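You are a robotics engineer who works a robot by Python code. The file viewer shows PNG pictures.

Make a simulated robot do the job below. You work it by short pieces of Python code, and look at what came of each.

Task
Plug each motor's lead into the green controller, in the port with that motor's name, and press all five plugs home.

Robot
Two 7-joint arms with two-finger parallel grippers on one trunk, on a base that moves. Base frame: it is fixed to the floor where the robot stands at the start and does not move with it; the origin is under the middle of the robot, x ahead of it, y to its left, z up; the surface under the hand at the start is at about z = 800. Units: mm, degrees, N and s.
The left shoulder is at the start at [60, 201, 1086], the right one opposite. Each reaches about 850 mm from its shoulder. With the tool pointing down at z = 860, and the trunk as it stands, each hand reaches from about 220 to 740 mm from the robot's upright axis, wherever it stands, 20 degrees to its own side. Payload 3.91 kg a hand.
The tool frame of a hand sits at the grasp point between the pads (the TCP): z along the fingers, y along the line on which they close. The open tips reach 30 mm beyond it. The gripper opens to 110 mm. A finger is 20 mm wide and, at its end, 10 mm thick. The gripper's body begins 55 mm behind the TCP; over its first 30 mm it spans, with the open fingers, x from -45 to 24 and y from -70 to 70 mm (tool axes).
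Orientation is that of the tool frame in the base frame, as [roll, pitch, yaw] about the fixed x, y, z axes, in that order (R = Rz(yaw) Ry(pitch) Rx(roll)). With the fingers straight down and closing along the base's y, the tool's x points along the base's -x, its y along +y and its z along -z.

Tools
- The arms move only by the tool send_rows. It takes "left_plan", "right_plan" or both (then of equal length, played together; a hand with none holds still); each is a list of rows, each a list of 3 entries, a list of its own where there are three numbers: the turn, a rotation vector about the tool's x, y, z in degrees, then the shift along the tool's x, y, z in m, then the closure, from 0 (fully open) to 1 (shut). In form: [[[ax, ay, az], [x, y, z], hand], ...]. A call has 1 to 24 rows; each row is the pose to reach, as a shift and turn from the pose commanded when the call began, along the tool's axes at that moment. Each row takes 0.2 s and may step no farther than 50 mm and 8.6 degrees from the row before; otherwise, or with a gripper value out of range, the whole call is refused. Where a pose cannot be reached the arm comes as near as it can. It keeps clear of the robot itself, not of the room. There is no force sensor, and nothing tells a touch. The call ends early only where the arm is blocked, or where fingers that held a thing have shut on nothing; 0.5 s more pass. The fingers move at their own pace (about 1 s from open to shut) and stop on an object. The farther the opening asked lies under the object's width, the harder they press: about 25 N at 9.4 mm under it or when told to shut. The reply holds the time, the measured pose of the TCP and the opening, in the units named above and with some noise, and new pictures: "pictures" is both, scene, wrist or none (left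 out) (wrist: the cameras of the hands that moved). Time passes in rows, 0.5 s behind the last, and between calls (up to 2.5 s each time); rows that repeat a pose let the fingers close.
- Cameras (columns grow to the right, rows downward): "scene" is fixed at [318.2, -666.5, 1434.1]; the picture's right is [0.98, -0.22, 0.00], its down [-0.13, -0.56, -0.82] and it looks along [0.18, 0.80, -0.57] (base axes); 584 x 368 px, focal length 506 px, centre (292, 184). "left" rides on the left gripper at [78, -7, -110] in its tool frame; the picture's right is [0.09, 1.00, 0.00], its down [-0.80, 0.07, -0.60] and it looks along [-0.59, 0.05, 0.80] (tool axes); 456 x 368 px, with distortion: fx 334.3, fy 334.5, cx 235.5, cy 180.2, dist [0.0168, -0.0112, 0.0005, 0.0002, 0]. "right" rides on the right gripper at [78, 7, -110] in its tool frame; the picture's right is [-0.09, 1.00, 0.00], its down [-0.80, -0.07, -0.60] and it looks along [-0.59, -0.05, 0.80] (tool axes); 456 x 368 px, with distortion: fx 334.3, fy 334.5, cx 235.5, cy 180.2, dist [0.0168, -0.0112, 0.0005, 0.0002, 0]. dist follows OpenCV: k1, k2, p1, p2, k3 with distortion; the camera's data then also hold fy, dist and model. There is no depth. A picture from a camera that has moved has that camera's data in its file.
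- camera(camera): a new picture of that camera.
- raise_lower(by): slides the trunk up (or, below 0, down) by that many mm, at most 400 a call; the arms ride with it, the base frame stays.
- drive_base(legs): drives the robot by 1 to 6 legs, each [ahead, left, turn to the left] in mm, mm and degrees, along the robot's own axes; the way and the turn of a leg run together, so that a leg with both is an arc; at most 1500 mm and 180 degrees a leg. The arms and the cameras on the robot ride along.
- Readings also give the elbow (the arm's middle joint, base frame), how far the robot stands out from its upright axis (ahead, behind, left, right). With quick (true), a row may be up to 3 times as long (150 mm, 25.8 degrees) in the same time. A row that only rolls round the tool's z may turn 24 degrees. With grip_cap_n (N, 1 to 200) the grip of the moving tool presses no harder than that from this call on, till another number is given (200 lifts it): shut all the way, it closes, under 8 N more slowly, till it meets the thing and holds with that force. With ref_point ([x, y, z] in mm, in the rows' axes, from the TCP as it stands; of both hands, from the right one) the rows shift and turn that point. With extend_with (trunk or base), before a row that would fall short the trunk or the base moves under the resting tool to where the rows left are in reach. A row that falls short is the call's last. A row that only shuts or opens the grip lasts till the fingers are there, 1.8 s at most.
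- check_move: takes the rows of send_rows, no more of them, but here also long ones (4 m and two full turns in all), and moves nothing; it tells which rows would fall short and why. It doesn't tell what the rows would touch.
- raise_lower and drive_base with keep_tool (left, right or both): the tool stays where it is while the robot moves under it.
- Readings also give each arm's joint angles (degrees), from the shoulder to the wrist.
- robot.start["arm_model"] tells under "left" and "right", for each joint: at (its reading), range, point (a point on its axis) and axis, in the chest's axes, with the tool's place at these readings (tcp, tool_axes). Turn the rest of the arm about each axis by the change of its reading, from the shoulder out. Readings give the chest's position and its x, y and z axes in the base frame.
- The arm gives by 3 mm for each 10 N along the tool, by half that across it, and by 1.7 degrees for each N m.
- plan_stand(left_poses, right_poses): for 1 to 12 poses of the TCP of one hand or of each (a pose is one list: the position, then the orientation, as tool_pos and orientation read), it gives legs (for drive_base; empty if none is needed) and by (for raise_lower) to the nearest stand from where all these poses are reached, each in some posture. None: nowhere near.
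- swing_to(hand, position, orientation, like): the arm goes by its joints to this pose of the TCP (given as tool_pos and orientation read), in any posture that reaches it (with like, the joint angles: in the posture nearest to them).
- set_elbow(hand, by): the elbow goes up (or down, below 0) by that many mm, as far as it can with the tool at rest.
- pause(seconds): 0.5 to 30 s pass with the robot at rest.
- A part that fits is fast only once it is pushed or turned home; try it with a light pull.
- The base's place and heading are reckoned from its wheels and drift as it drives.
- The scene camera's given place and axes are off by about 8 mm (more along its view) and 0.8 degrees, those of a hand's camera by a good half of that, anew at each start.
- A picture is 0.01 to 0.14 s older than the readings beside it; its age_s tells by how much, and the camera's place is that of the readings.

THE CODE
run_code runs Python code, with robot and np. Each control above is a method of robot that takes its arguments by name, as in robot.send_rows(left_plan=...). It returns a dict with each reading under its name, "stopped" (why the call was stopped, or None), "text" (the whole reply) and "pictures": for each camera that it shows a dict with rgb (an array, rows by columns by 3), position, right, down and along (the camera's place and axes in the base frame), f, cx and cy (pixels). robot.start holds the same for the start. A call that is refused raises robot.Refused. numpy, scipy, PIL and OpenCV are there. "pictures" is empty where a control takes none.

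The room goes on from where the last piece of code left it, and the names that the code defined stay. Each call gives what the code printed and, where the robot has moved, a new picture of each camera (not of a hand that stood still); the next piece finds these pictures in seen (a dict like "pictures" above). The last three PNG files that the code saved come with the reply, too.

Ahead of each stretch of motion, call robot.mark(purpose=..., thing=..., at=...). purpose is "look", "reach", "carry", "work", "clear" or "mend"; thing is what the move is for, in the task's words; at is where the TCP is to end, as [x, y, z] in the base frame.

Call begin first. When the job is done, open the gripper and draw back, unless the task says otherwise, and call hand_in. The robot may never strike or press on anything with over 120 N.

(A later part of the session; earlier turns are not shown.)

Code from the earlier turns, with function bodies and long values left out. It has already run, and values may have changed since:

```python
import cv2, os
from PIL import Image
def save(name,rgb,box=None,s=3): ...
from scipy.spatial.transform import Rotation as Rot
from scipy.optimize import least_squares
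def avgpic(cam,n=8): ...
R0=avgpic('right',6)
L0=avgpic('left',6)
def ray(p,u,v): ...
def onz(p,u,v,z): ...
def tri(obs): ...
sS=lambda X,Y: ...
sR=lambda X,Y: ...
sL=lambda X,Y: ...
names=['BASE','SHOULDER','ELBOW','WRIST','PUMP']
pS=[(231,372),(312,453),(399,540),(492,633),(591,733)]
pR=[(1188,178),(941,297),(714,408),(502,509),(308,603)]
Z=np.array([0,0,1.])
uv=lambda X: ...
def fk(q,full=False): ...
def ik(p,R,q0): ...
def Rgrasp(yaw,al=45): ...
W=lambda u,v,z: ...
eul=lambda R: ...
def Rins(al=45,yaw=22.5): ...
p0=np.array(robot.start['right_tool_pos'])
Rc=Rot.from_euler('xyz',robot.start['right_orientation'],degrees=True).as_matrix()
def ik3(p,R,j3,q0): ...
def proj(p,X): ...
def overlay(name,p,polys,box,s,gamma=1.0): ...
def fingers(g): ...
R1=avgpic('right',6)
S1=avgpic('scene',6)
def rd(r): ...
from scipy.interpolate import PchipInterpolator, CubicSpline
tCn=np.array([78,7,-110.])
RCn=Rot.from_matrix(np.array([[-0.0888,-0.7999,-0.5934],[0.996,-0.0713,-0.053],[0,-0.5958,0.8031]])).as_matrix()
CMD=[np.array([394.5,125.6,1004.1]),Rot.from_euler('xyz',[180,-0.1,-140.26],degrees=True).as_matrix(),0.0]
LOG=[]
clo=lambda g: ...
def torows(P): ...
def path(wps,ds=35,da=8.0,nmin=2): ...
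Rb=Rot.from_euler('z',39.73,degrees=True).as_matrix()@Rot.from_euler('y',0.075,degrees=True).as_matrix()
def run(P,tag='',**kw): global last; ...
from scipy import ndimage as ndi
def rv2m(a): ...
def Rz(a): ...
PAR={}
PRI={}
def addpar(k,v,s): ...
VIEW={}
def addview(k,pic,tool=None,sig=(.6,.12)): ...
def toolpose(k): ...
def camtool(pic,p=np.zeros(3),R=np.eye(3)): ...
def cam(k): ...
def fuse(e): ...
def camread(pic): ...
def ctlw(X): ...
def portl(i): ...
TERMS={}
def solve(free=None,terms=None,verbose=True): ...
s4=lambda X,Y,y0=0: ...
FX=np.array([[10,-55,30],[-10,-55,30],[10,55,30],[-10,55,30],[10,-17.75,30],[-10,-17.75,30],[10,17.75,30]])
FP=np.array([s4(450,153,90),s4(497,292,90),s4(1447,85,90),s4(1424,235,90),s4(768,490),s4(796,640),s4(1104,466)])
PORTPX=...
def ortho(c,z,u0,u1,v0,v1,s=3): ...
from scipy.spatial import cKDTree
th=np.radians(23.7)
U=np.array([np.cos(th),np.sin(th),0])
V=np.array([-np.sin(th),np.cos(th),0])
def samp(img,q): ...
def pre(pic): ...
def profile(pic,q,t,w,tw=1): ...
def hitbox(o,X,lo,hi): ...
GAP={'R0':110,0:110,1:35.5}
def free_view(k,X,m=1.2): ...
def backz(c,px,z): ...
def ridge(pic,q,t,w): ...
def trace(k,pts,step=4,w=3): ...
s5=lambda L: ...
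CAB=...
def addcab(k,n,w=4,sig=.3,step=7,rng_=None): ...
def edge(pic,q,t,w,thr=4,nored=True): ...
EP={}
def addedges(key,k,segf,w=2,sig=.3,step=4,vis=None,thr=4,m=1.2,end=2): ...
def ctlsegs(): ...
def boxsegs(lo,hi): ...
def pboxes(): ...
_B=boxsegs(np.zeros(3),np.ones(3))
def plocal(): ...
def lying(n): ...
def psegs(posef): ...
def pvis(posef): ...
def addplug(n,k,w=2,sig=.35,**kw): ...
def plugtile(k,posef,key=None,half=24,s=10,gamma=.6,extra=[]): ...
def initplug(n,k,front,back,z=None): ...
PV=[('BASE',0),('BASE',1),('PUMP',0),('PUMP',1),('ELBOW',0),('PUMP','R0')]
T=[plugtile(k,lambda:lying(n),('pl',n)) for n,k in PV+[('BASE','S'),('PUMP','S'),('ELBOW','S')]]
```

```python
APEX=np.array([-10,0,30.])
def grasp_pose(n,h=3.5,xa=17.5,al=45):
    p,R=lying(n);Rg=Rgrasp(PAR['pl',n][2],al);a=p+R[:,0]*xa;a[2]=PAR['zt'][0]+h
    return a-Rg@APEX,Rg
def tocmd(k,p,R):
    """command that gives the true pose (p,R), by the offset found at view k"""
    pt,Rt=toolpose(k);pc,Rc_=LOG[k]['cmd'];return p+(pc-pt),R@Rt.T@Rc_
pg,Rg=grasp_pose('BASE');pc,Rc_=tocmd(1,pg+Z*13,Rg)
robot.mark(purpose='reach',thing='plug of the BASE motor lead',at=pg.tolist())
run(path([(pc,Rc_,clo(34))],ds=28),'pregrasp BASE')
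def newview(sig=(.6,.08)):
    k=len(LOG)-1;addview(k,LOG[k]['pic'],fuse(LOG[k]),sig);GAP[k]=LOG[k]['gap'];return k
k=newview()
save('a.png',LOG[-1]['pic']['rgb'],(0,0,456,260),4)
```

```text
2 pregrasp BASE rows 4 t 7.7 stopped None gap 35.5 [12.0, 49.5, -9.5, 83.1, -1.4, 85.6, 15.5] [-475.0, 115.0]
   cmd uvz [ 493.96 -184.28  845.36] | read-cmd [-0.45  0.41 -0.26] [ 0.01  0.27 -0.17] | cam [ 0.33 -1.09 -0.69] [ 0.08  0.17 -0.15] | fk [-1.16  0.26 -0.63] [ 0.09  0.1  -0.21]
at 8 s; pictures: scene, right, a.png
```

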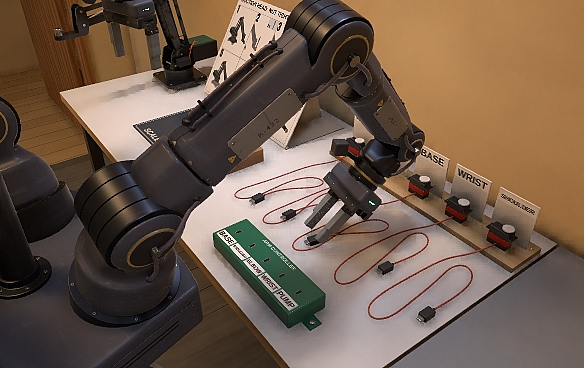

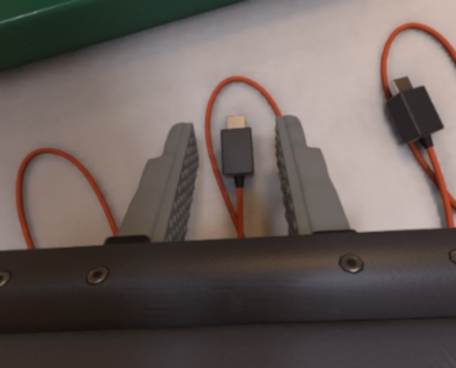

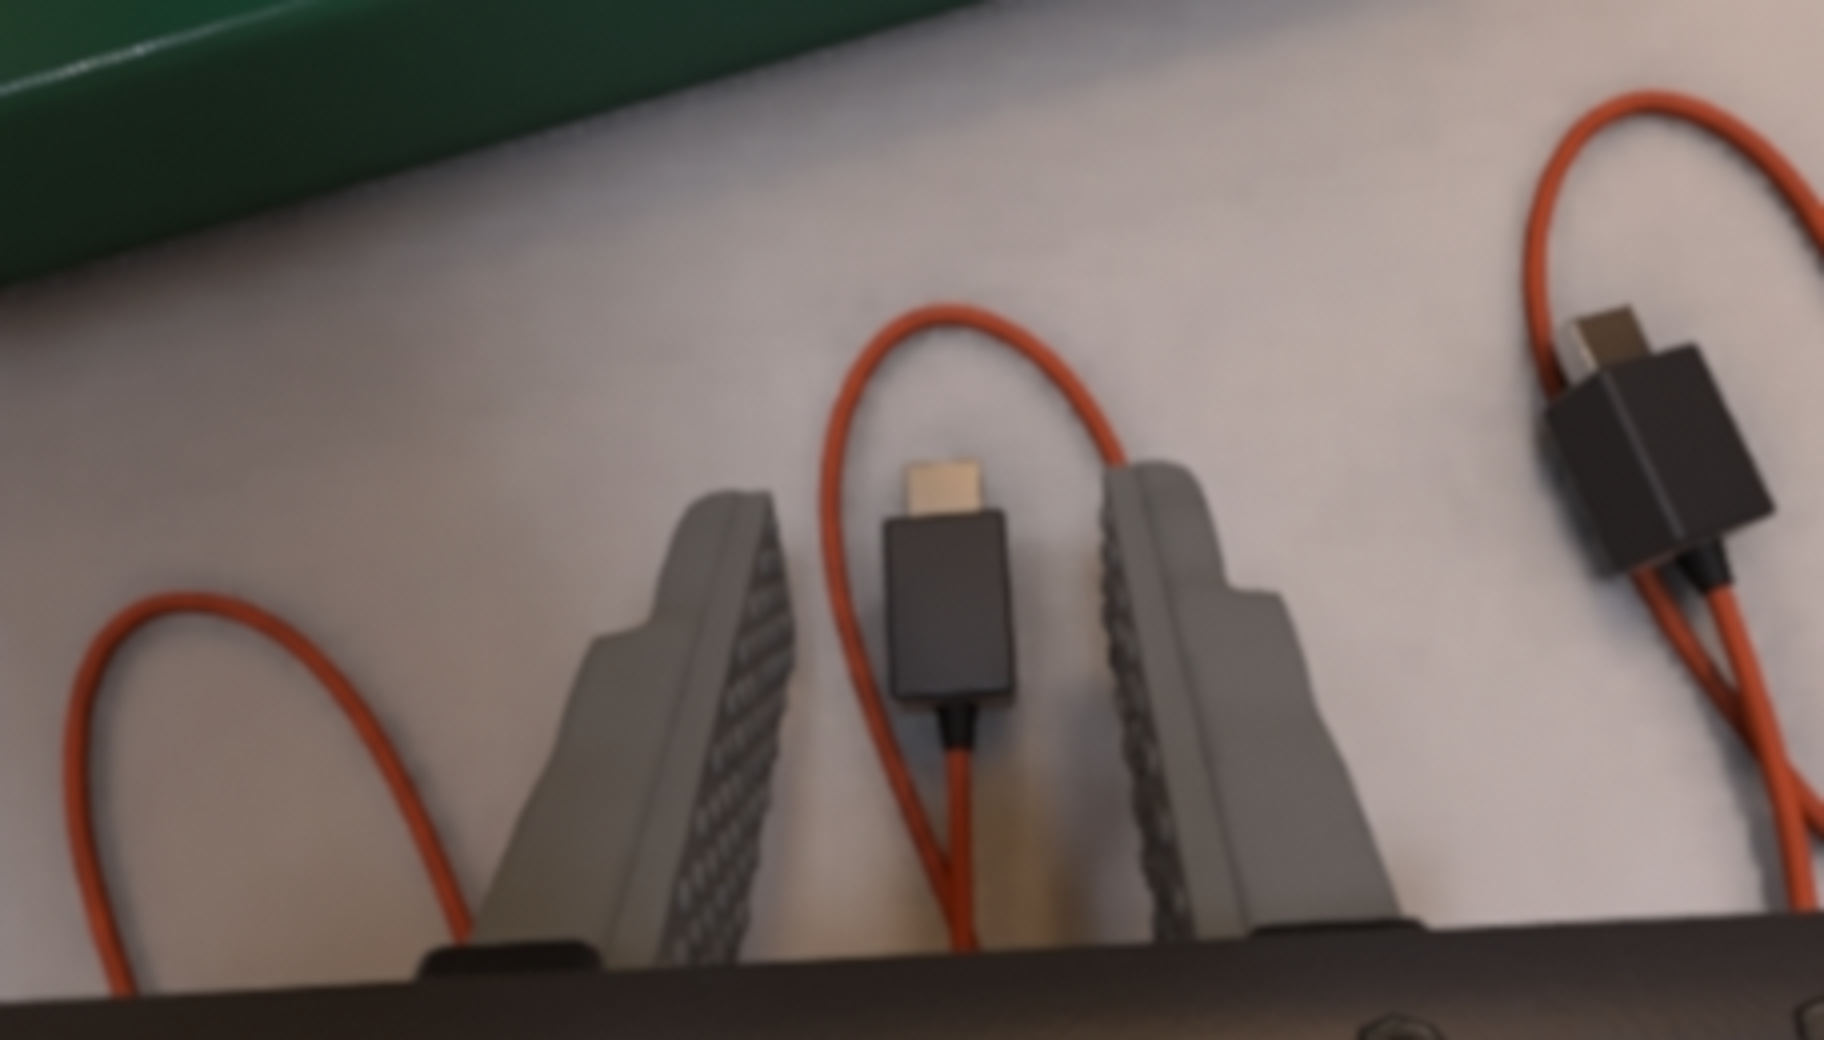

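```python
import itertools,time
_sph=np.array([d for d in itertools.product((0,1),repeat=3) if any(d)],float);_sph/=np.linalg.norm(_sph,axis=1)[:,None]
_sg=np.array(list(itertools.product((-1,1),repeat=3)),float)
def rbox(lo,hi,r): return ((lo+hi)/2+_sg[:,None]*((hi-lo)/2-r+_sph[None]*r)).reshape(-1,3)
def softpoly(q,G):
    q=q[cv2.convexHull(q.astype(np.float32),returnPoints=False)[:,0]];e=np.roll(q,-1,0)-q;ln=np.linalg.norm(e,axis=1);ok=ln>2e-3
    if ok.sum()<3: return np.zeros(G.shape[:2])
    n=np.c_[e[ok,1],-e[ok,0]]/ln[ok,None];c=q.mean(0);q=q[ok];n*=np.sign(((q-c)*n).sum(1))[:,None]
    return np.clip(.5-(G@n.T-(q*n).sum(1)).max(-1)*2,0,1)
addpar('shp',[.7,.6],[.3,.4]);addpar('blur',.85,.2)
def render(c,p,R,dim,shp,blur,G,occ=None):
    L,Wd,T,l,w,t=dim;o=R.T@(c['position']-p);P=lambda X:proj(c,X@R.T+p);parts=[]
    for lo,hi,r in [(np.array([0,-Wd/2,-T/2]),np.array([L,Wd/2,T/2]),np.full(3,abs(shp[0]))),(np.array([-l,-w/2,-t/2]),np.array([0,w/2,t/2]),np.array([.1,abs(shp[1]),abs(shp[1])]))]:
        sil=softpoly(P(rbox(lo,hi,r)),G);C=(lo+hi)/2+_sg*(hi-lo)/2;F=[]
        for ax in range(3):
            s=1 if o[ax]>(lo[ax]+hi[ax])/2 else -1
            F.append(softpoly(P(C[_sg[:,ax]==s]),G) if (o[ax]>hi[ax] or o[ax]<lo[ax]) else 0*sil)
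        F=np.array(F);parts.append(F/np.maximum(F.sum(0),1e-6)*sil)
    a=np.linspace(0,2*np.pi,12,endpoint=False);ring=lambda x,r:np.c_[np.full(12,x),r*np.cos(a),r*np.sin(a)]
    parts.append(softpoly(P(np.r_[ring(L,3.0),ring(L+6,2.0)]),G)[None])
    order=[1,0,2] if o[0]<0 else ([2,0,1] if o[0]>L else [0,1,2]);rem=np.ones(G.shape[:2]);M=[None]*3;X=[]
    if occ is not None:
        for m in occ: X.append(m*rem);rem=rem*(1-m)
    for i in order: M[i]=parts[i]*rem;rem=rem*(1-parts[i].sum(0))
    M=np.concatenate(M+[np.array(X+[rem])]);M=ndi.gaussian_filter(M,(0,2*blur,2*blur),mode='nearest',radius=(0,7,7))
    return M.reshape(len(M),G.shape[0]//2,2,G.shape[1]//2,2).mean((2,4))
DBG={}
def camR(c): return np.c_[c['right'],c['down'],c['along']]
def photo(key,k,posef,infl=4,maskf=None,camf=None):
    camf=camf or (lambda:cam(k))
    c=camf();p,R=posef();L=PAR['dim'][0];q=proj(c,np.r_[plocal().reshape(-1,3),[[L+6,0,0]]]@R.T+p);H,Wd=c['rgb'].shape[:2]
    x0,y0=np.maximum(np.floor(q.min(0)-5).astype(int),0);x1,y1=np.minimum(np.ceil(q.max(0)+6).astype(int),[Wd,H])
    G=np.stack(np.meshgrid(np.arange(x0-.25,x1-.5,.5),np.arange(y0-.25,y1-.5,.5)),-1);I=np.asarray(c['rgb'],float)[y0:y1,x0:x1]
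    red=ndi.binary_dilation((I[...,0]-I[...,1])/(I[...,0]+20)>.27,iterations=2);ok=~red
    yy,xx=np.mgrid[y0:y1,x0:x1]
    if VIEW[k]['tool'] is not None:
        ok&=yy<250-xx*23/456-5;ct=camtool(c);g=GAP[k]/2
        for s in (1,-1):
            fm=softpoly(proj(ct,rbox(np.array([-10,g,-50]),np.array([10,g+10,30]),.01)*[1,s,1]),G)[::2,::2]>0
            ok&=~ndi.binary_dilation(fm,iterations=3)
    if maskf: ok&=maskf(xx,yy)
    th0=np.r_[np.zeros(6),PAR['dim'],PAR['shp'],PAR['blur']]
    rend=lambda t:render(c,p+R@t[:3],R@rv2m(t[3:6]),t[6:12],t[12:14],t[14]*(1.25 if k=='L0' else 1),G)
    M=rend(th0);ok&=ndi.binary_dilation(M[-1]<.5,iterations=3)
    gs=7.;B=np.array([np.exp(-((xx-a)**2+(yy-b)**2)/(2*(gs*.75)**2))[ok] for a in np.arange(x0,x1+gs,gs) for b in np.arange(y0,y1+gs,gs)])
    B/=B.sum(0);B=B[(B*M[-1][ok]).max(1)>.03];lin=np.array([np.ones(ok.sum()),(xx[ok]-xx.mean())/30,(yy[ok]-yy.mean())/30]);Y=I[ok]
    def design(M):
        m=M[:,ok];return np.r_[(m[:,None]*lin[None]).reshape(-1,ok.sum()),B*m[-1]].T
    A=design(M);lam=np.r_[np.tile([.002,.05,.05],len(M)),np.full(len(B),.01)];Hh=np.linalg.inv(A.T@A+np.diag(lam));co=Hh@A.T@Y;r0=A@co-Y;J=[]
    for i in range(15):
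        e=np.zeros(15);e[i]=.05;d=(design(rend(th0+e))-design(rend(th0-e)))@co/.1;J.append((d-A@(Hh@(A.T@d))).ravel())
    rms=r0.std();wt=np.repeat(1/np.sqrt(1+(r0**2).mean(1)/(2.5*rms)**2),3)/(max(rms,1.5)*infl*1.7)
    Q,Rq=np.linalg.qr(np.array(J).T*wt[:,None]);b=Q.T@(r0.ravel()*wt)
    pc0=camR(c).T@(p-c['position']);Rc0=camR(c).T@R
    def f():
        c=camf();p,R=posef();A_=camR(c);return Rq@(np.r_[Rc0.T@(A_.T@(p-c['position'])-pc0),np.degrees(cv2.Rodrigues(Rc0.T@A_.T@R)[0][:,0]) if 0 else vee(Rc0.T@A_.T@R),PAR['dim'],PAR['shp'],PAR['blur']]-th0)+b
    TERMS[key,k]=f;im=np.zeros_like(I);im[ok]=A@co;df=np.zeros_like(I);df[ok]=128+5*r0;DBG[key,k]=(I,im,df,rms)
vee=lambda A:np.degrees(np.array([A[2,1]-A[1,2],A[0,2]-A[2,0],A[1,0]-A[0,1]])/2)
def dbg(name,keys,s=4):
    h=max(DBG[k][0].shape[0] for k in keys);pad=lambda a:np.pad(a,((0,h-a.shape[0]+1),(0,1),(0,0)))
    im=np.hstack([np.vstack([pad(255*(np.clip(DBG[k][0],0,255)/255)**.6),pad(255*(np.clip(DBG[k][1],0,255)/255)**.6),pad(np.clip(DBG[k][2],0,255))]) for k in keys]);save(name,im,None,s)
    print([round(DBG[k][3],1) for k in keys])
for n,k in PV: TERMS.pop((('pl',n),k),None)
for n in ('B','P'): addcab(2,n,4)
solve(free=[('v',2)],verbose=False)
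for n in ('B','P'): addcab(2,n,2)
addpar('dim',[23,15.5,12,7.6,9.2,3.6],[2,1.5,2,1,1,1]);PAR['pl','PUMP'][3:]=[1.5,-11,0]
PV=[('BASE',0),('BASE',1),('BASE',2),('PUMP',0),('PUMP',1),('PUMP',2),('ELBOW',0)]
t=time.time()
for it in range(6):
    for n,k in PV: photo(('pl',n),k,lambda n=n:lying(n))
    solve(free=['dim','shp','blur']*(it>1)+[('pl',n) for n in ('BASE','PUMP','ELBOW')],terms=[(('pl',n),k) for n,k in PV],verbose=it==5)
print(time.time()-t)
dbg('a.png',[(('pl',n),k) for n,k in PV])
```

```text
dim [23.3  15.34 11.39  7.68  9.23  4.1 ] +- [0.07 0.07 0.15 0.1  0.15 0.33]
shp [0.79 0.86] +- [0.11 0.31]
blur [0.83] +- [0.03]
('pl', 'BASE') [496.4   24.08  11.45   0.     0.45  -0.2 ] +- [0.04 0.04 0.16 0.05 0.2  0.27]
('pl', 'PUMP') [467.17 105.54  27.52   1.65 -14.     0.34] +- [0.05 0.05 0.25 0.16 0.64 0.46]
('pl', 'ELBOW') [415.63 174.72  28.92   0.    -0.05   0.01] +- [0.09 0.08 0.29 0.05 0.3  0.29]
{(('pl', 'BASE'), 0): 0.84, (('pl', 'BASE'), 1): 0.69, (('pl', 'BASE'), 2): 1.01, (('pl', 'PUMP'), 0): 0.86, (('pl', 'PUMP'), 1): 1.09, (('pl', 'PUMP'), 2): 1.39, (('pl', 'ELBOW'), 0): 0.76}
12.709972381591797
[np.float64(2.3), np.float64(1.9), np.float64(3.1), np.float64(2.9), np.float64(3.2), np.float64(3.8), np.float64(3.4)]
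at 8 s; pictures: a.png
```

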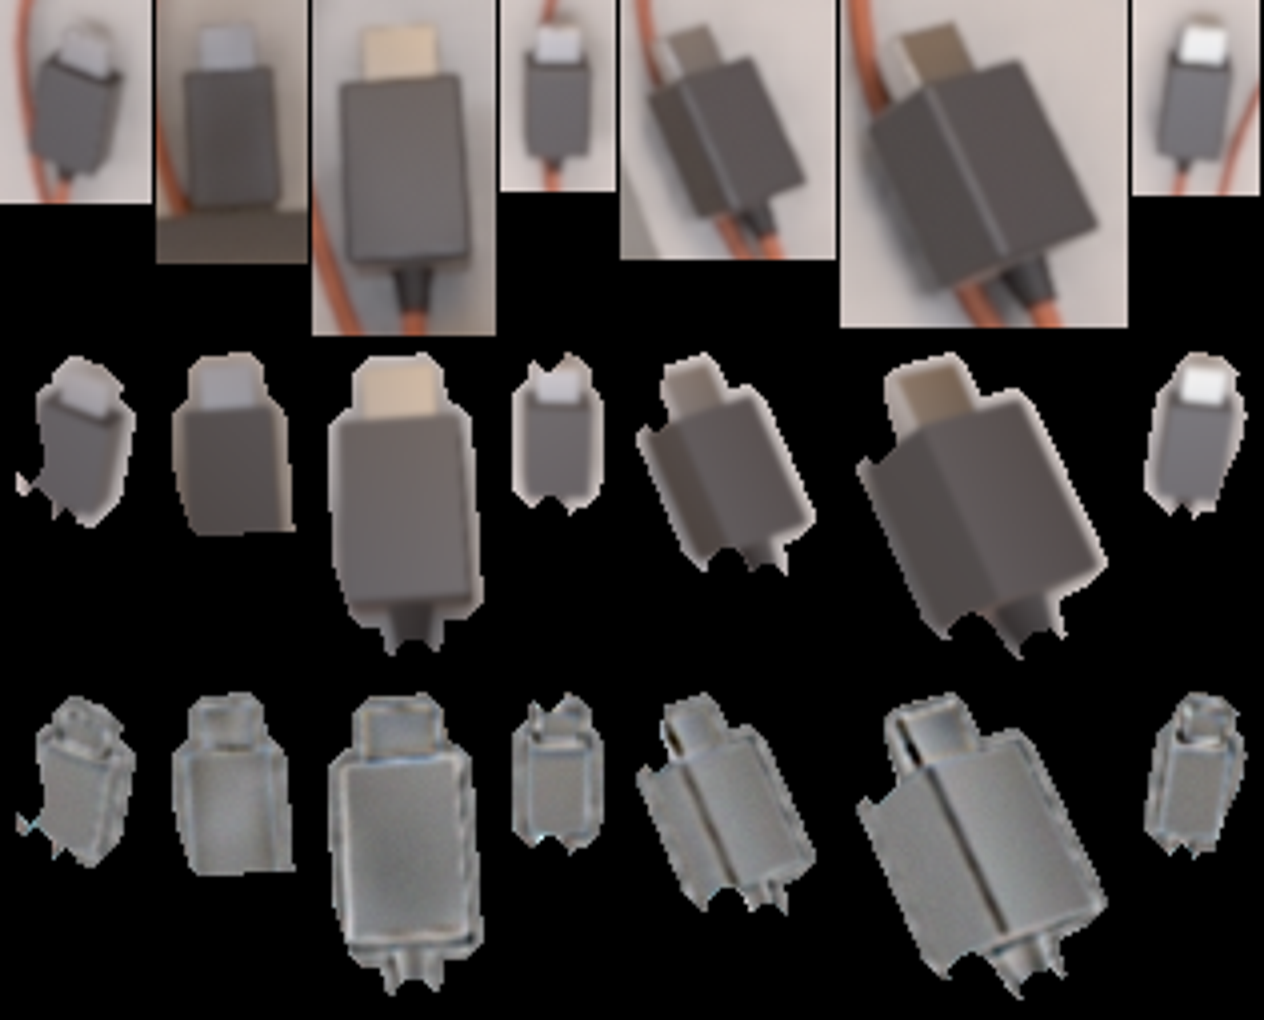

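```python
addpar('fko',[1.2,.3,-.5,0,0,0],[2,2,2,.2,.2,.2])
def addfk(k):
    a,b=LOG[k]['fk']
    def f():
        p,R=toolpose(k);return np.r_[(p-a-PAR['fko'][:3])/.5,(vee(R@b.T)-PAR['fko'][3:])/.09]
    TERMS['fk',k]=f
a,b=fk(LOG[0]['r']['right_joint angles']);LOG[0]['fk']=(Rb@a+[44.6,-8.6,1030.4],Rb@b)
for k in (0,1,2): addfk(k)
addpar('fg',[10,30,0],[.7,.3,.3])
def fsegs(k):
    hx,tz,dy=PAR['fg'];g=GAP[k]/2+dy;p,R=toolpose(k);L=[]
    for s in (1,-1):
        L+=[[[hx,s*(g+1),tz],[hx,s*(g+5),tz]],[[hx-1,s*g,tz],[-hx+1,s*g,tz]],[[-hx,s*g,tz-1],[-hx,s*g,-20]]]
    return np.array(L)@R.T+p
for k in (0,2): addedges('fe',k,lambda k=k:fsegs(k),w=2.5,sig=.6,step=4,m=-3,end=1.5)
def ffing():
    hx,tz,dy=PAR['fg'];X=np.c_[FX[:,0]/10*hx,FX[:,1]+np.sign(FX[:,1])*dy,np.full(len(FX),tz)];return (proj(camtool(R0),X)-FP)/.8
TERMS['fing']=ffing
for it in range(2):
    solve(verbose=it==1)
    for n,k in PV: photo(('pl',n),k,lambda n=n:lying(n))
pt,Rt=toolpose(2);pg,Rg=grasp_pose('BASE')
print('apex height',(pt+Rt@APEX)[2]-PAR['zt'][0],'step',uv(pg-pt),vee(Rg@Rt.T))
overlay('a.png',cam(0),list(fsegs(0)),(0,90,456,270),4,.6)
overlay('b.png',cam(2),list(fsegs(2))+list(psegs(lambda:lying('BASE'))),(140,90,340,250),7,.6)
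```

```text
he [-2.33  0.86  3.49  0.57  0.32 -0.31] +- [0.17 0.16 0.36 0.05 0.07 0.06]
ctl [406.31 -38.08 833.67  23.58] +- [0.41 0.4  0.58 0.1 ]
pitch [45.91] +- [0.11]
zt [799.96] +- [0.56]
('v', 'R0') [ 0.33  1.29  0.27  0.   -0.    0.14] +- [0.73 0.61 0.5  0.07 0.08 0.09]
('v', 0) [ 0.46 -0.18  0.11 -0.    0.03 -0.  ] +- [0.38 0.35 0.35 0.05 0.06 0.05]
('v', 1) [-0.45 -0.35  0.24 -0.02 -0.06 -0.  ] +- [0.35 0.34 0.32 0.06 0.06 0.05]
('v', 'S') [-4.01 -5.23 -2.06  0.17  0.21  0.33] +- [2.07 1.76 3.14 0.12 0.13 0.1 ]
('v', 'L0') [ 4.7   3.48 -6.58 -0.4  -0.55 -0.02] +- [1.64 1.1  1.08 0.14 0.22 0.08]
lab [-34.58 -16.03  21.9 ] +- [0.12 0.1  1.  ]
box [ 32.5 118. ] +- [2. 2.]
dim [23.33 15.36 11.3   7.71  9.01  3.94] +- [0.08 0.08 0.17 0.1  0.16 0.28]
('pl', 'BASE') [496.63  23.54  11.43  -0.     0.39  -0.22] +- [0.39 0.35 0.18 0.05 0.21 0.27]
('pl', 'PUMP') [467.36 105.16  27.56   1.66 -14.36   0.41] +- [0.38 0.36 0.26 0.17 0.61 0.47]
('pl', 'ELBOW') [415.84 174.48  28.82   0.    -0.04   0.01] +- [0.4  0.44 0.31 0.05 0.3  0.29]
('v', 2) [-0.26  0.5  -0.58  0.01  0.03  0.01] +- [0.37 0.34 0.36 0.06 0.06 0.05]
shp [0.76 0.47] +- [0.11 0.28]
blur [0.82] +- [0.02]
fko [ 0.81  0.28 -0.38 -0.06  0.1  -0.03] +- [0.42 0.42 0.42 0.06 0.06 0.07]
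fg [ 9.69 29.94  0.65] +- [0.07 0.29 0.05]
{'fing': 0.81, ('port', 'R0'): 0.44, ('port', 'S'): 0.42, ('port', 1): 0.6, ('cab', 1, 'B'): 0.42, ('cab', 1, 'P'): 0.23, ('cab', 'R0', 'P'): 0.35, ('cab', 'L0', 'B'): 0.18, ('cab', 'L0', 'P'): 0.19, ('cab', 'L0', 'Pf'): 0.47, ('cab', 'L0', 'E'): 0.27, ('cab', 'L0', 'Ef'): 0.31, ('cab', 'S', 'B'): 0.44, ('cab', 'S', 'P'): 0.24, ('cab', 'S', 'Pf'): 0.99, ('cab', 'S', 'E'): 0.26, ('cab', 'S', 'Ef'): 1.08, ('ctl', 1): 0.24, ('ctl', 'R0'): 0.27, ('ctl', 'S'): 0.36, ('cab', 2, 'B'): 0.46, ('cab', 2, 'P'): 0.33, (('pl', 'BASE'), 0): 0.83, (('pl', 'BASE'), 1): 0.57, (('pl', 'BASE'), 2): 0.9, (('pl', 'PUMP'), 0): 0.84, (('pl', 'PUMP'), 1): 0.97, (('pl', 'PUMP'), 2): 1.38, (('pl', 'ELBOW'), 0): 0.81, ('fk', 0): 0.58, ('fk', 1): 0.58, ('fk', 2): 0.45, ('fe', 0): 0.3, ('fe', 2): 0.63}
apex height 16.078363009914142 step [  1.25  -0.72 -12.56] [ 0.03 -0.09  0.14]
at 8 s; pictures: a.png, b.png
```

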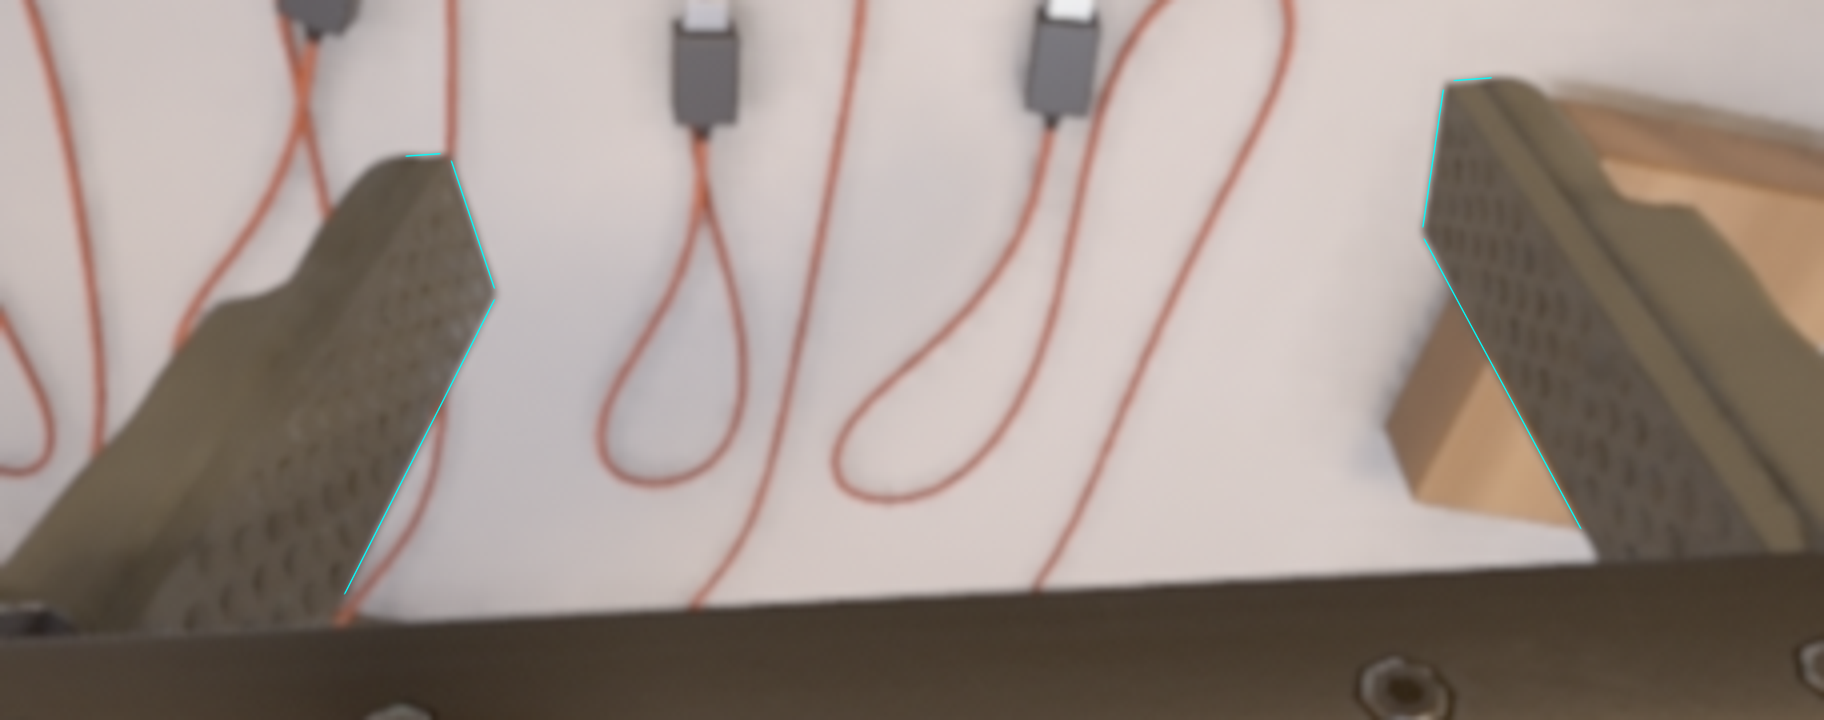

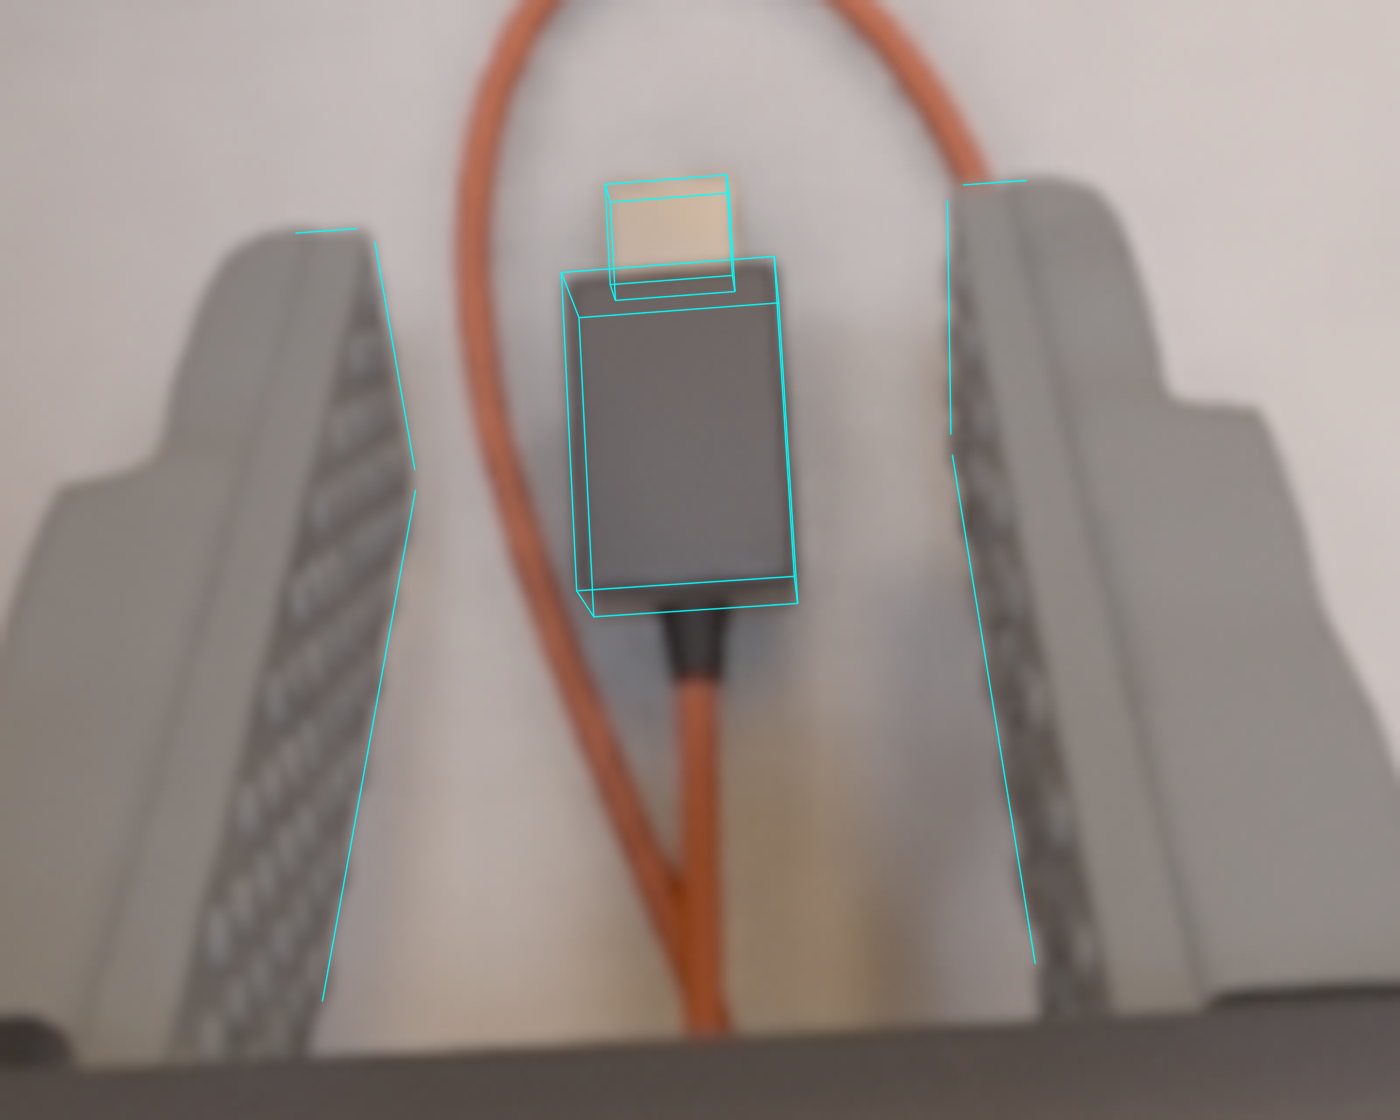

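```python
pg,Rg=grasp_pose('BASE',h=3.2,xa=17.3);pc,Rc_=tocmd(2,pg,Rg)
robot.mark(purpose='reach',thing='plug of the BASE motor lead',at=pg.tolist())
P=path([(pc,Rc_,clo(30))],ds=10)+[(pc,Rc_,1.0)]
run(P,'grasp BASE');k=newview();addfk(k)
save('a.png',255*(LOG[-1]['pic']['rgb']/255)**.7,(140,50,340,250),6)
```

```text
3 grasp BASE rows 3 t 9.3 stopped None gap 15.0 [12.2, 51.1, -9.6, 82.5, -1.9, 84.4, 15.1] [-475.0, 115.0]
   cmd uvz [ 495.02 -184.96  832.5 ] | read-cmd [ 0.09 -0.26  0.5 ] [-0.2  -0.    0.03] | cam [ 1.28 -0.09 -0.21] [-0.07  0.05  0.17] | fk [-0.55  0.52  0.02] [-0.19 -0.12  0.25]
at 9 s; pictures: scene, right, a.png
```

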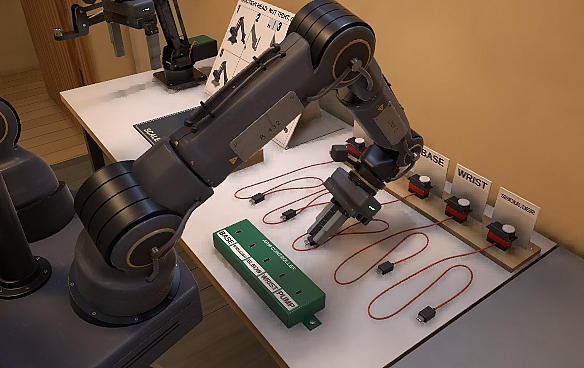

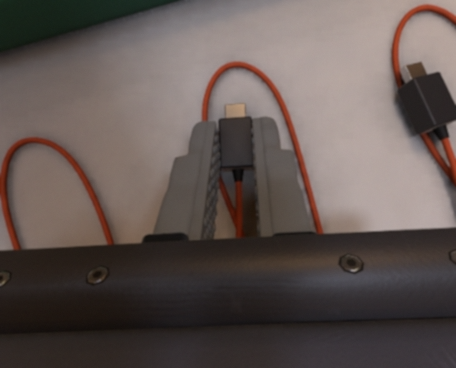

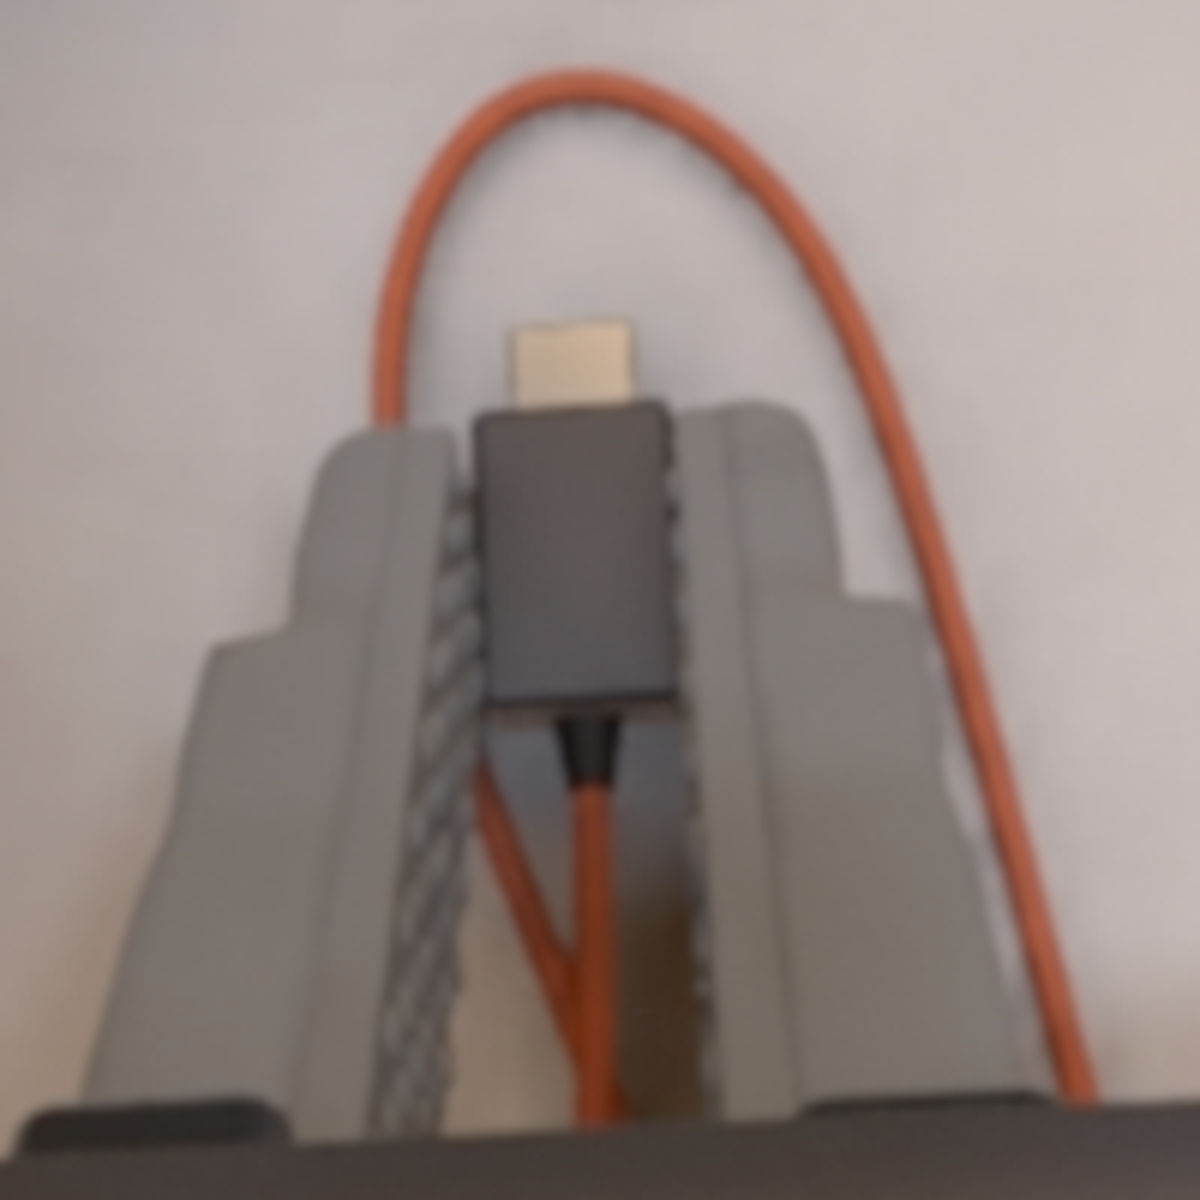

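```python
Rh0=Rgrasp(0).T
def inhand(key):
    h=PAR['h',key];return APEX+Rh0@h[:3],Rh0@rv2m(h[3:])
def held(k,key):
    p,R=toolpose(k);a,b=inhand(key);return p+R@a,R@b
def addheld(k,n,flat=True):
    addpar(('h',n),[-17.3,0,2.5,0,0,0],[3,.4,2,.4,3,.4])
    def f():
        p,R=held(k,n);return np.r_[(p[2]+R[2,0]*11-PAR['zt'][0]-PAR['dim'][2]/2)/.1,np.degrees(R[2,0])/.4]
    if flat: TERMS['flat',n]=f
k=3;addheld(3,'BASE')
for n in ('B','P'): addcab(3,n,4)
for it in range(3):
    photo(('h','BASE'),3,lambda:held(3,'BASE'))
    if it: photo(('pl','PUMP'),3,lambda:lying('PUMP'))
    solve(free=[('v',3),('h','BASE')],verbose=False)
solve(verbose=['he','zt','ctl','pitch','dim',('v',3),('h','BASE'),'fko'])
def ins_pose(n,hgt,key=None,dv=0,du=0):
    """tool pose with the plug body's front face hgt above the controller's top"""
    Rc_=Rz(PAR['ctl'][3]);Rp=Rc_@np.array([[0,-1,0],[0,0,-1],[1,0,0.]]);Rp=Rins(45,PAR['ctl'][3]+180)@Rh0
    pp=ctlw(portl(names.index(n))+[du,dv,hgt])[0];a,b=inhand(key or n);R=Rp@b.T;return pp-R@a,R
BODY=np.array([[x,y,z] for x,z,ys in [(10,30,(-18,18)),(-10,30,(-18,18)),(24,-55,(-70,70)),(-45,-55,(-70,70)),(101,-116,(-25,35)),(86,-104,(-25,35)),(-50,-130,(-40,40)),(-50,-205,(0,)),(50,-205,(0,))] for y in ys],float)
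def show(P,key=None):
    for p,R,c in P:
        B=BODY@R.T+p;s=''
        if key: a,b=inhand(key);s=str(uv(p+R@(a-b[:,0]*7.7)).round(0))+' lead dir '+str(uv(R@b[:,0]))
        print(uv(p).round(0),'tips z',B[:4,2].min().round(0),'body low',uv(B[4+B[4:,2].argmin()]).round(0),'wrist',uv(p-R[:,2]*205).round(0),s)
def carry(k,n,hgt=16,lift=38):
    ph,Rh=tocmd(k,*ins_pose(n,hgt));p,R,_=CMD;w=Rot.from_matrix(R.T@Rh).as_rotvec(degrees=True)
    m=p+(ph-p)*.75;m[2]=ph[2]+16
    return path([(p+Z*lift+(ph-p)*[.06,.06,0],R@rv2m(w*.06),1),(m,R@rv2m(w*.8),1),(ph,Rh,1)],ds=25,da=8.3),ph
P,ph=carry(3,'BASE');show(P,'BASE');print(robot.check_move(right_plan=torows(P))['text'])
dbg('a.png',[(('h','BASE'),3),(('pl','PUMP'),3)])
```

```text
he [-2.29  0.88  3.61  0.58  0.3  -0.31] +- [0.23 0.15 0.35 0.05 0.09 0.06]
ctl [406.51 -38.04 833.88  23.56] +- [0.38 0.35 0.52 0.09]
pitch [45.88] +- [0.1]
zt [800.22] +- [0.48]
dim [23.31 15.37 11.17  7.72  9.    4.65] +- [0.07 0.08 0.15 0.07 0.14 0.26]
fko [ 0.93  0.19 -0.28 -0.05  0.11 -0.05] +- [0.37 0.37 0.37 0.05 0.06 0.06]
('v', 3) [-0.63  0.2  -0.57 -0.03 -0.    0.05] +- [0.32 0.3  0.32 0.06 0.06 0.05]
('h', 'BASE') [-17.38   0.15   2.04   0.02  -0.25  -0.29] +- [0.22 0.1  0.37 0.39 0.4  0.2 ]
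{'fing': 0.8, ('port', 'R0'): 0.45, ('port', 'S'): 0.43, ('port', 1): 0.6, ('cab', 1, 'B'): 0.45, ('cab', 1, 'P'): 0.25, ('cab', 'R0', 'P'): 0.33, ('cab', 'L0', 'B'): 0.17, ('cab', 'L0', 'P'): 0.19, ('cab', 'L0', 'Pf'): 0.48, ('cab', 'L0', 'E'): 0.26, ('cab', 'L0', 'Ef'): 0.31, ('cab', 'S', 'B'): 0.44, ('cab', 'S', 'P'): 0.24, ('cab', 'S', 'Pf'): 1.0, ('cab', 'S', 'E'): 0.26, ('cab', 'S', 'Ef'): 1.08, ('ctl', 1): 0.24, ('ctl', 'R0'): 0.27, ('ctl', 'S'): 0.36, ('cab', 2, 'B'): 0.45, ('cab', 2, 'P'): 0.3, (('pl', 'BASE'), 0): 0.98, (('pl', 'BASE'), 1): 0.56, (('pl', 'BASE'), 2): 0.94, (('pl', 'PUMP'), 0): 1.01, (('pl', 'PUMP'), 1): 0.93, (('pl', 'PUMP'), 2): 0.87, (('pl', 'ELBOW'), 0): 0.93, ('fk', 0): 0.57, ('fk', 1): 0.51, ('fk', 2): 0.59, ('fe', 0): 0.29, ('fe', 2): 0.64, ('fk', 3): 0.34, ('flat', 'BASE'): 0.91, ('cab', 3, 'B'): 0.36, ('cab', 3, 'P'): 0.17, (('h', 'BASE'), 3): 0.87, (('pl', 'PUMP'), 3): 0.85}
[ 493. -184.  845.] tips z 817.0 body low [ 549. -266.  853.] wrist [ 632. -214.  993.] [ 455. -176.  818.] lead dir [ 0.98 -0.19  0.03]
[ 488. -182.  869.] tips z 838.0 body low [ 548. -262.  875.] wrist [ 621. -211. 1022.] [ 451. -175.  840.] lead dir [ 0.99 -0.15  0.07]
[ 480. -179.  876.] tips z 844.0 body low [ 545. -254.  883.] wrist [ 602. -208. 1039.] [ 445. -173.  845.] lead dir [ 0.99 -0.07  0.14]
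[ 472. -176.  881.] tips z 847.0 body low [ 543. -246.  889.] wrist [ 582. -207. 1051.] [ 439. -171.  848.] lead dir [0.97 0.   0.22]
[ 464. -173.  885.] tips z 850.0 body low [ 540. -237.  895.] wrist [ 563. -207. 1062.] [ 434. -168.  849.] lead dir [0.95 0.07 0.31]
[ 457. -170.  888.] tips z 853.0 body low [ 537. -228.  900.] wrist [ 543. -208. 1070.] [ 429. -165.  850.] lead dir [0.91 0.12 0.39]
[ 449. -168.  891.] tips z 855.0 body low [ 533. -219.  906.] wrist [ 523. -211. 1077.] [ 424. -162.  851.] lead dir [0.86 0.17 0.48]
[ 441. -165.  893.] tips z 857.0 body low [ 528. -210.  912.] wrist [ 503. -215. 1081.] [ 420. -158.  851.] lead dir [0.8  0.2  0.56]
[ 434. -162.  894.] tips z 860.0 body low [ 522. -201.  918.] wrist [ 484. -220. 1084.] [ 415. -154.  852.] lead dir [0.73 0.23 0.64]
[ 426. -159.  896.] tips z 860.0 body low [ 465. -239.  918.] wrist [ 466. -227. 1085.] [ 410. -150.  852.] lead dir [0.65 0.24 0.72]
[ 418. -156.  897.] tips z 861.0 body low [ 462. -234.  917.] wrist [ 448. -233. 1084.] [ 405. -145.  853.] lead dir [0.57 0.24 0.78]
[ 409. -153.  897.] tips z 862.0 body low [ 458. -228.  917.] wrist [ 431. -241. 1081.] [ 399. -140.  853.] lead dir [0.48 0.23 0.85]
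[ 401. -149.  898.] tips z 863.0 body low [ 454. -222.  916.] wrist [ 415. -248. 1077.] [ 393. -134.  854.] lead dir [0.39 0.21 0.9 ]
[ 391. -146.  898.] tips z 864.0 body low [ 450. -215.  916.] wrist [ 400. -256. 1071.] [ 386. -128.  855.] lead dir [0.29 0.17 0.94]
[ 381. -142.  896.] tips z 863.0 body low [ 444. -207.  915.] wrist [ 385. -263. 1061.] [ 378. -122.  853.] lead dir [0.2  0.13 0.97]
[ 371. -138.  890.] tips z 859.0 body low [ 437. -199.  910.] wrist [ 371. -270. 1047.] [ 369. -115.  849.] lead dir [0.11 0.08 0.99]
[ 361. -135.  885.] tips z 855.0 body low [ 382. -288.  899.] wrist [ 361. -275. 1034.] [ 361. -110.  845.] lead dir [0.04 0.03 1.  ]
[ 357. -133.  882.] tips z 854.0 body low [ 322. -286.  893.] wrist [ 357. -277. 1028.] [ 357. -107.  843.] lead dir [0. 0. 1.]
every row is in reach
[np.float64(2.6), np.float64(3.7)]
at 9 s; pictures: scene, a.png
```

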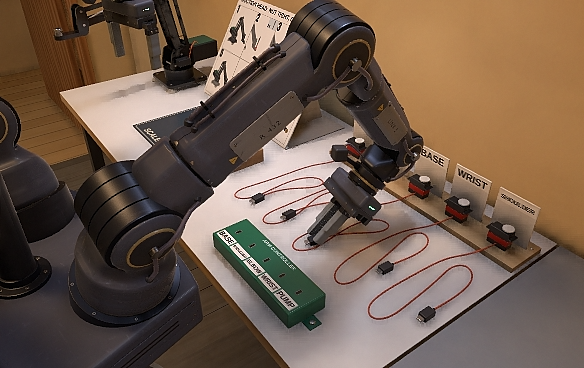

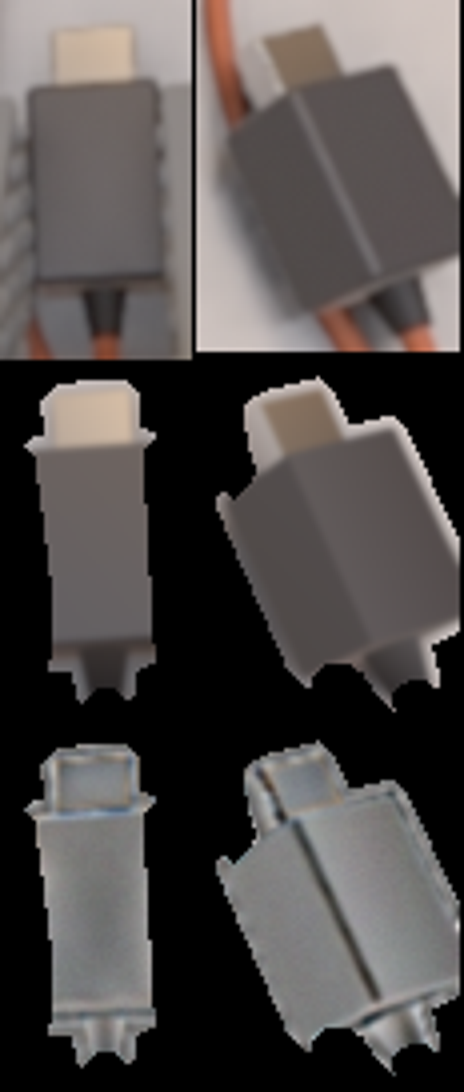

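```python
P,ph=carry(3,'BASE',hgt=19,lift=46)
robot.mark(purpose='carry',thing='plug of the BASE motor lead',at=ph.tolist())
run(P,'hover BASE');k=newview();addfk(k)
overlay('a.png',cam(k),[ctlw(portl(i)) for i in range(3)]+list(psegs(lambda:held(k,'BASE'))),(0,0,456,260),4,.7)
```

```text
4 hover BASE rows 18 t 13.9 stopped None gap 15.0 [55.1, 15.9, 23.0, 140.8, 37.8, 33.2, -142.3] [-475.0, 115.0]
   cmd uvz [ 356.9  -132.84  884.95] | read-cmd [ 0.3  -0.59 -1.15] [-0.04  0.21 -0.24] | cam [ 0.28 -0.11 -2.04] [-0.12  0.09 -0.16] | fk [-0.49 -0.25 -1.38] [-0.07  0.03 -0.13]
at 14 s; pictures: scene, right, a.png
```

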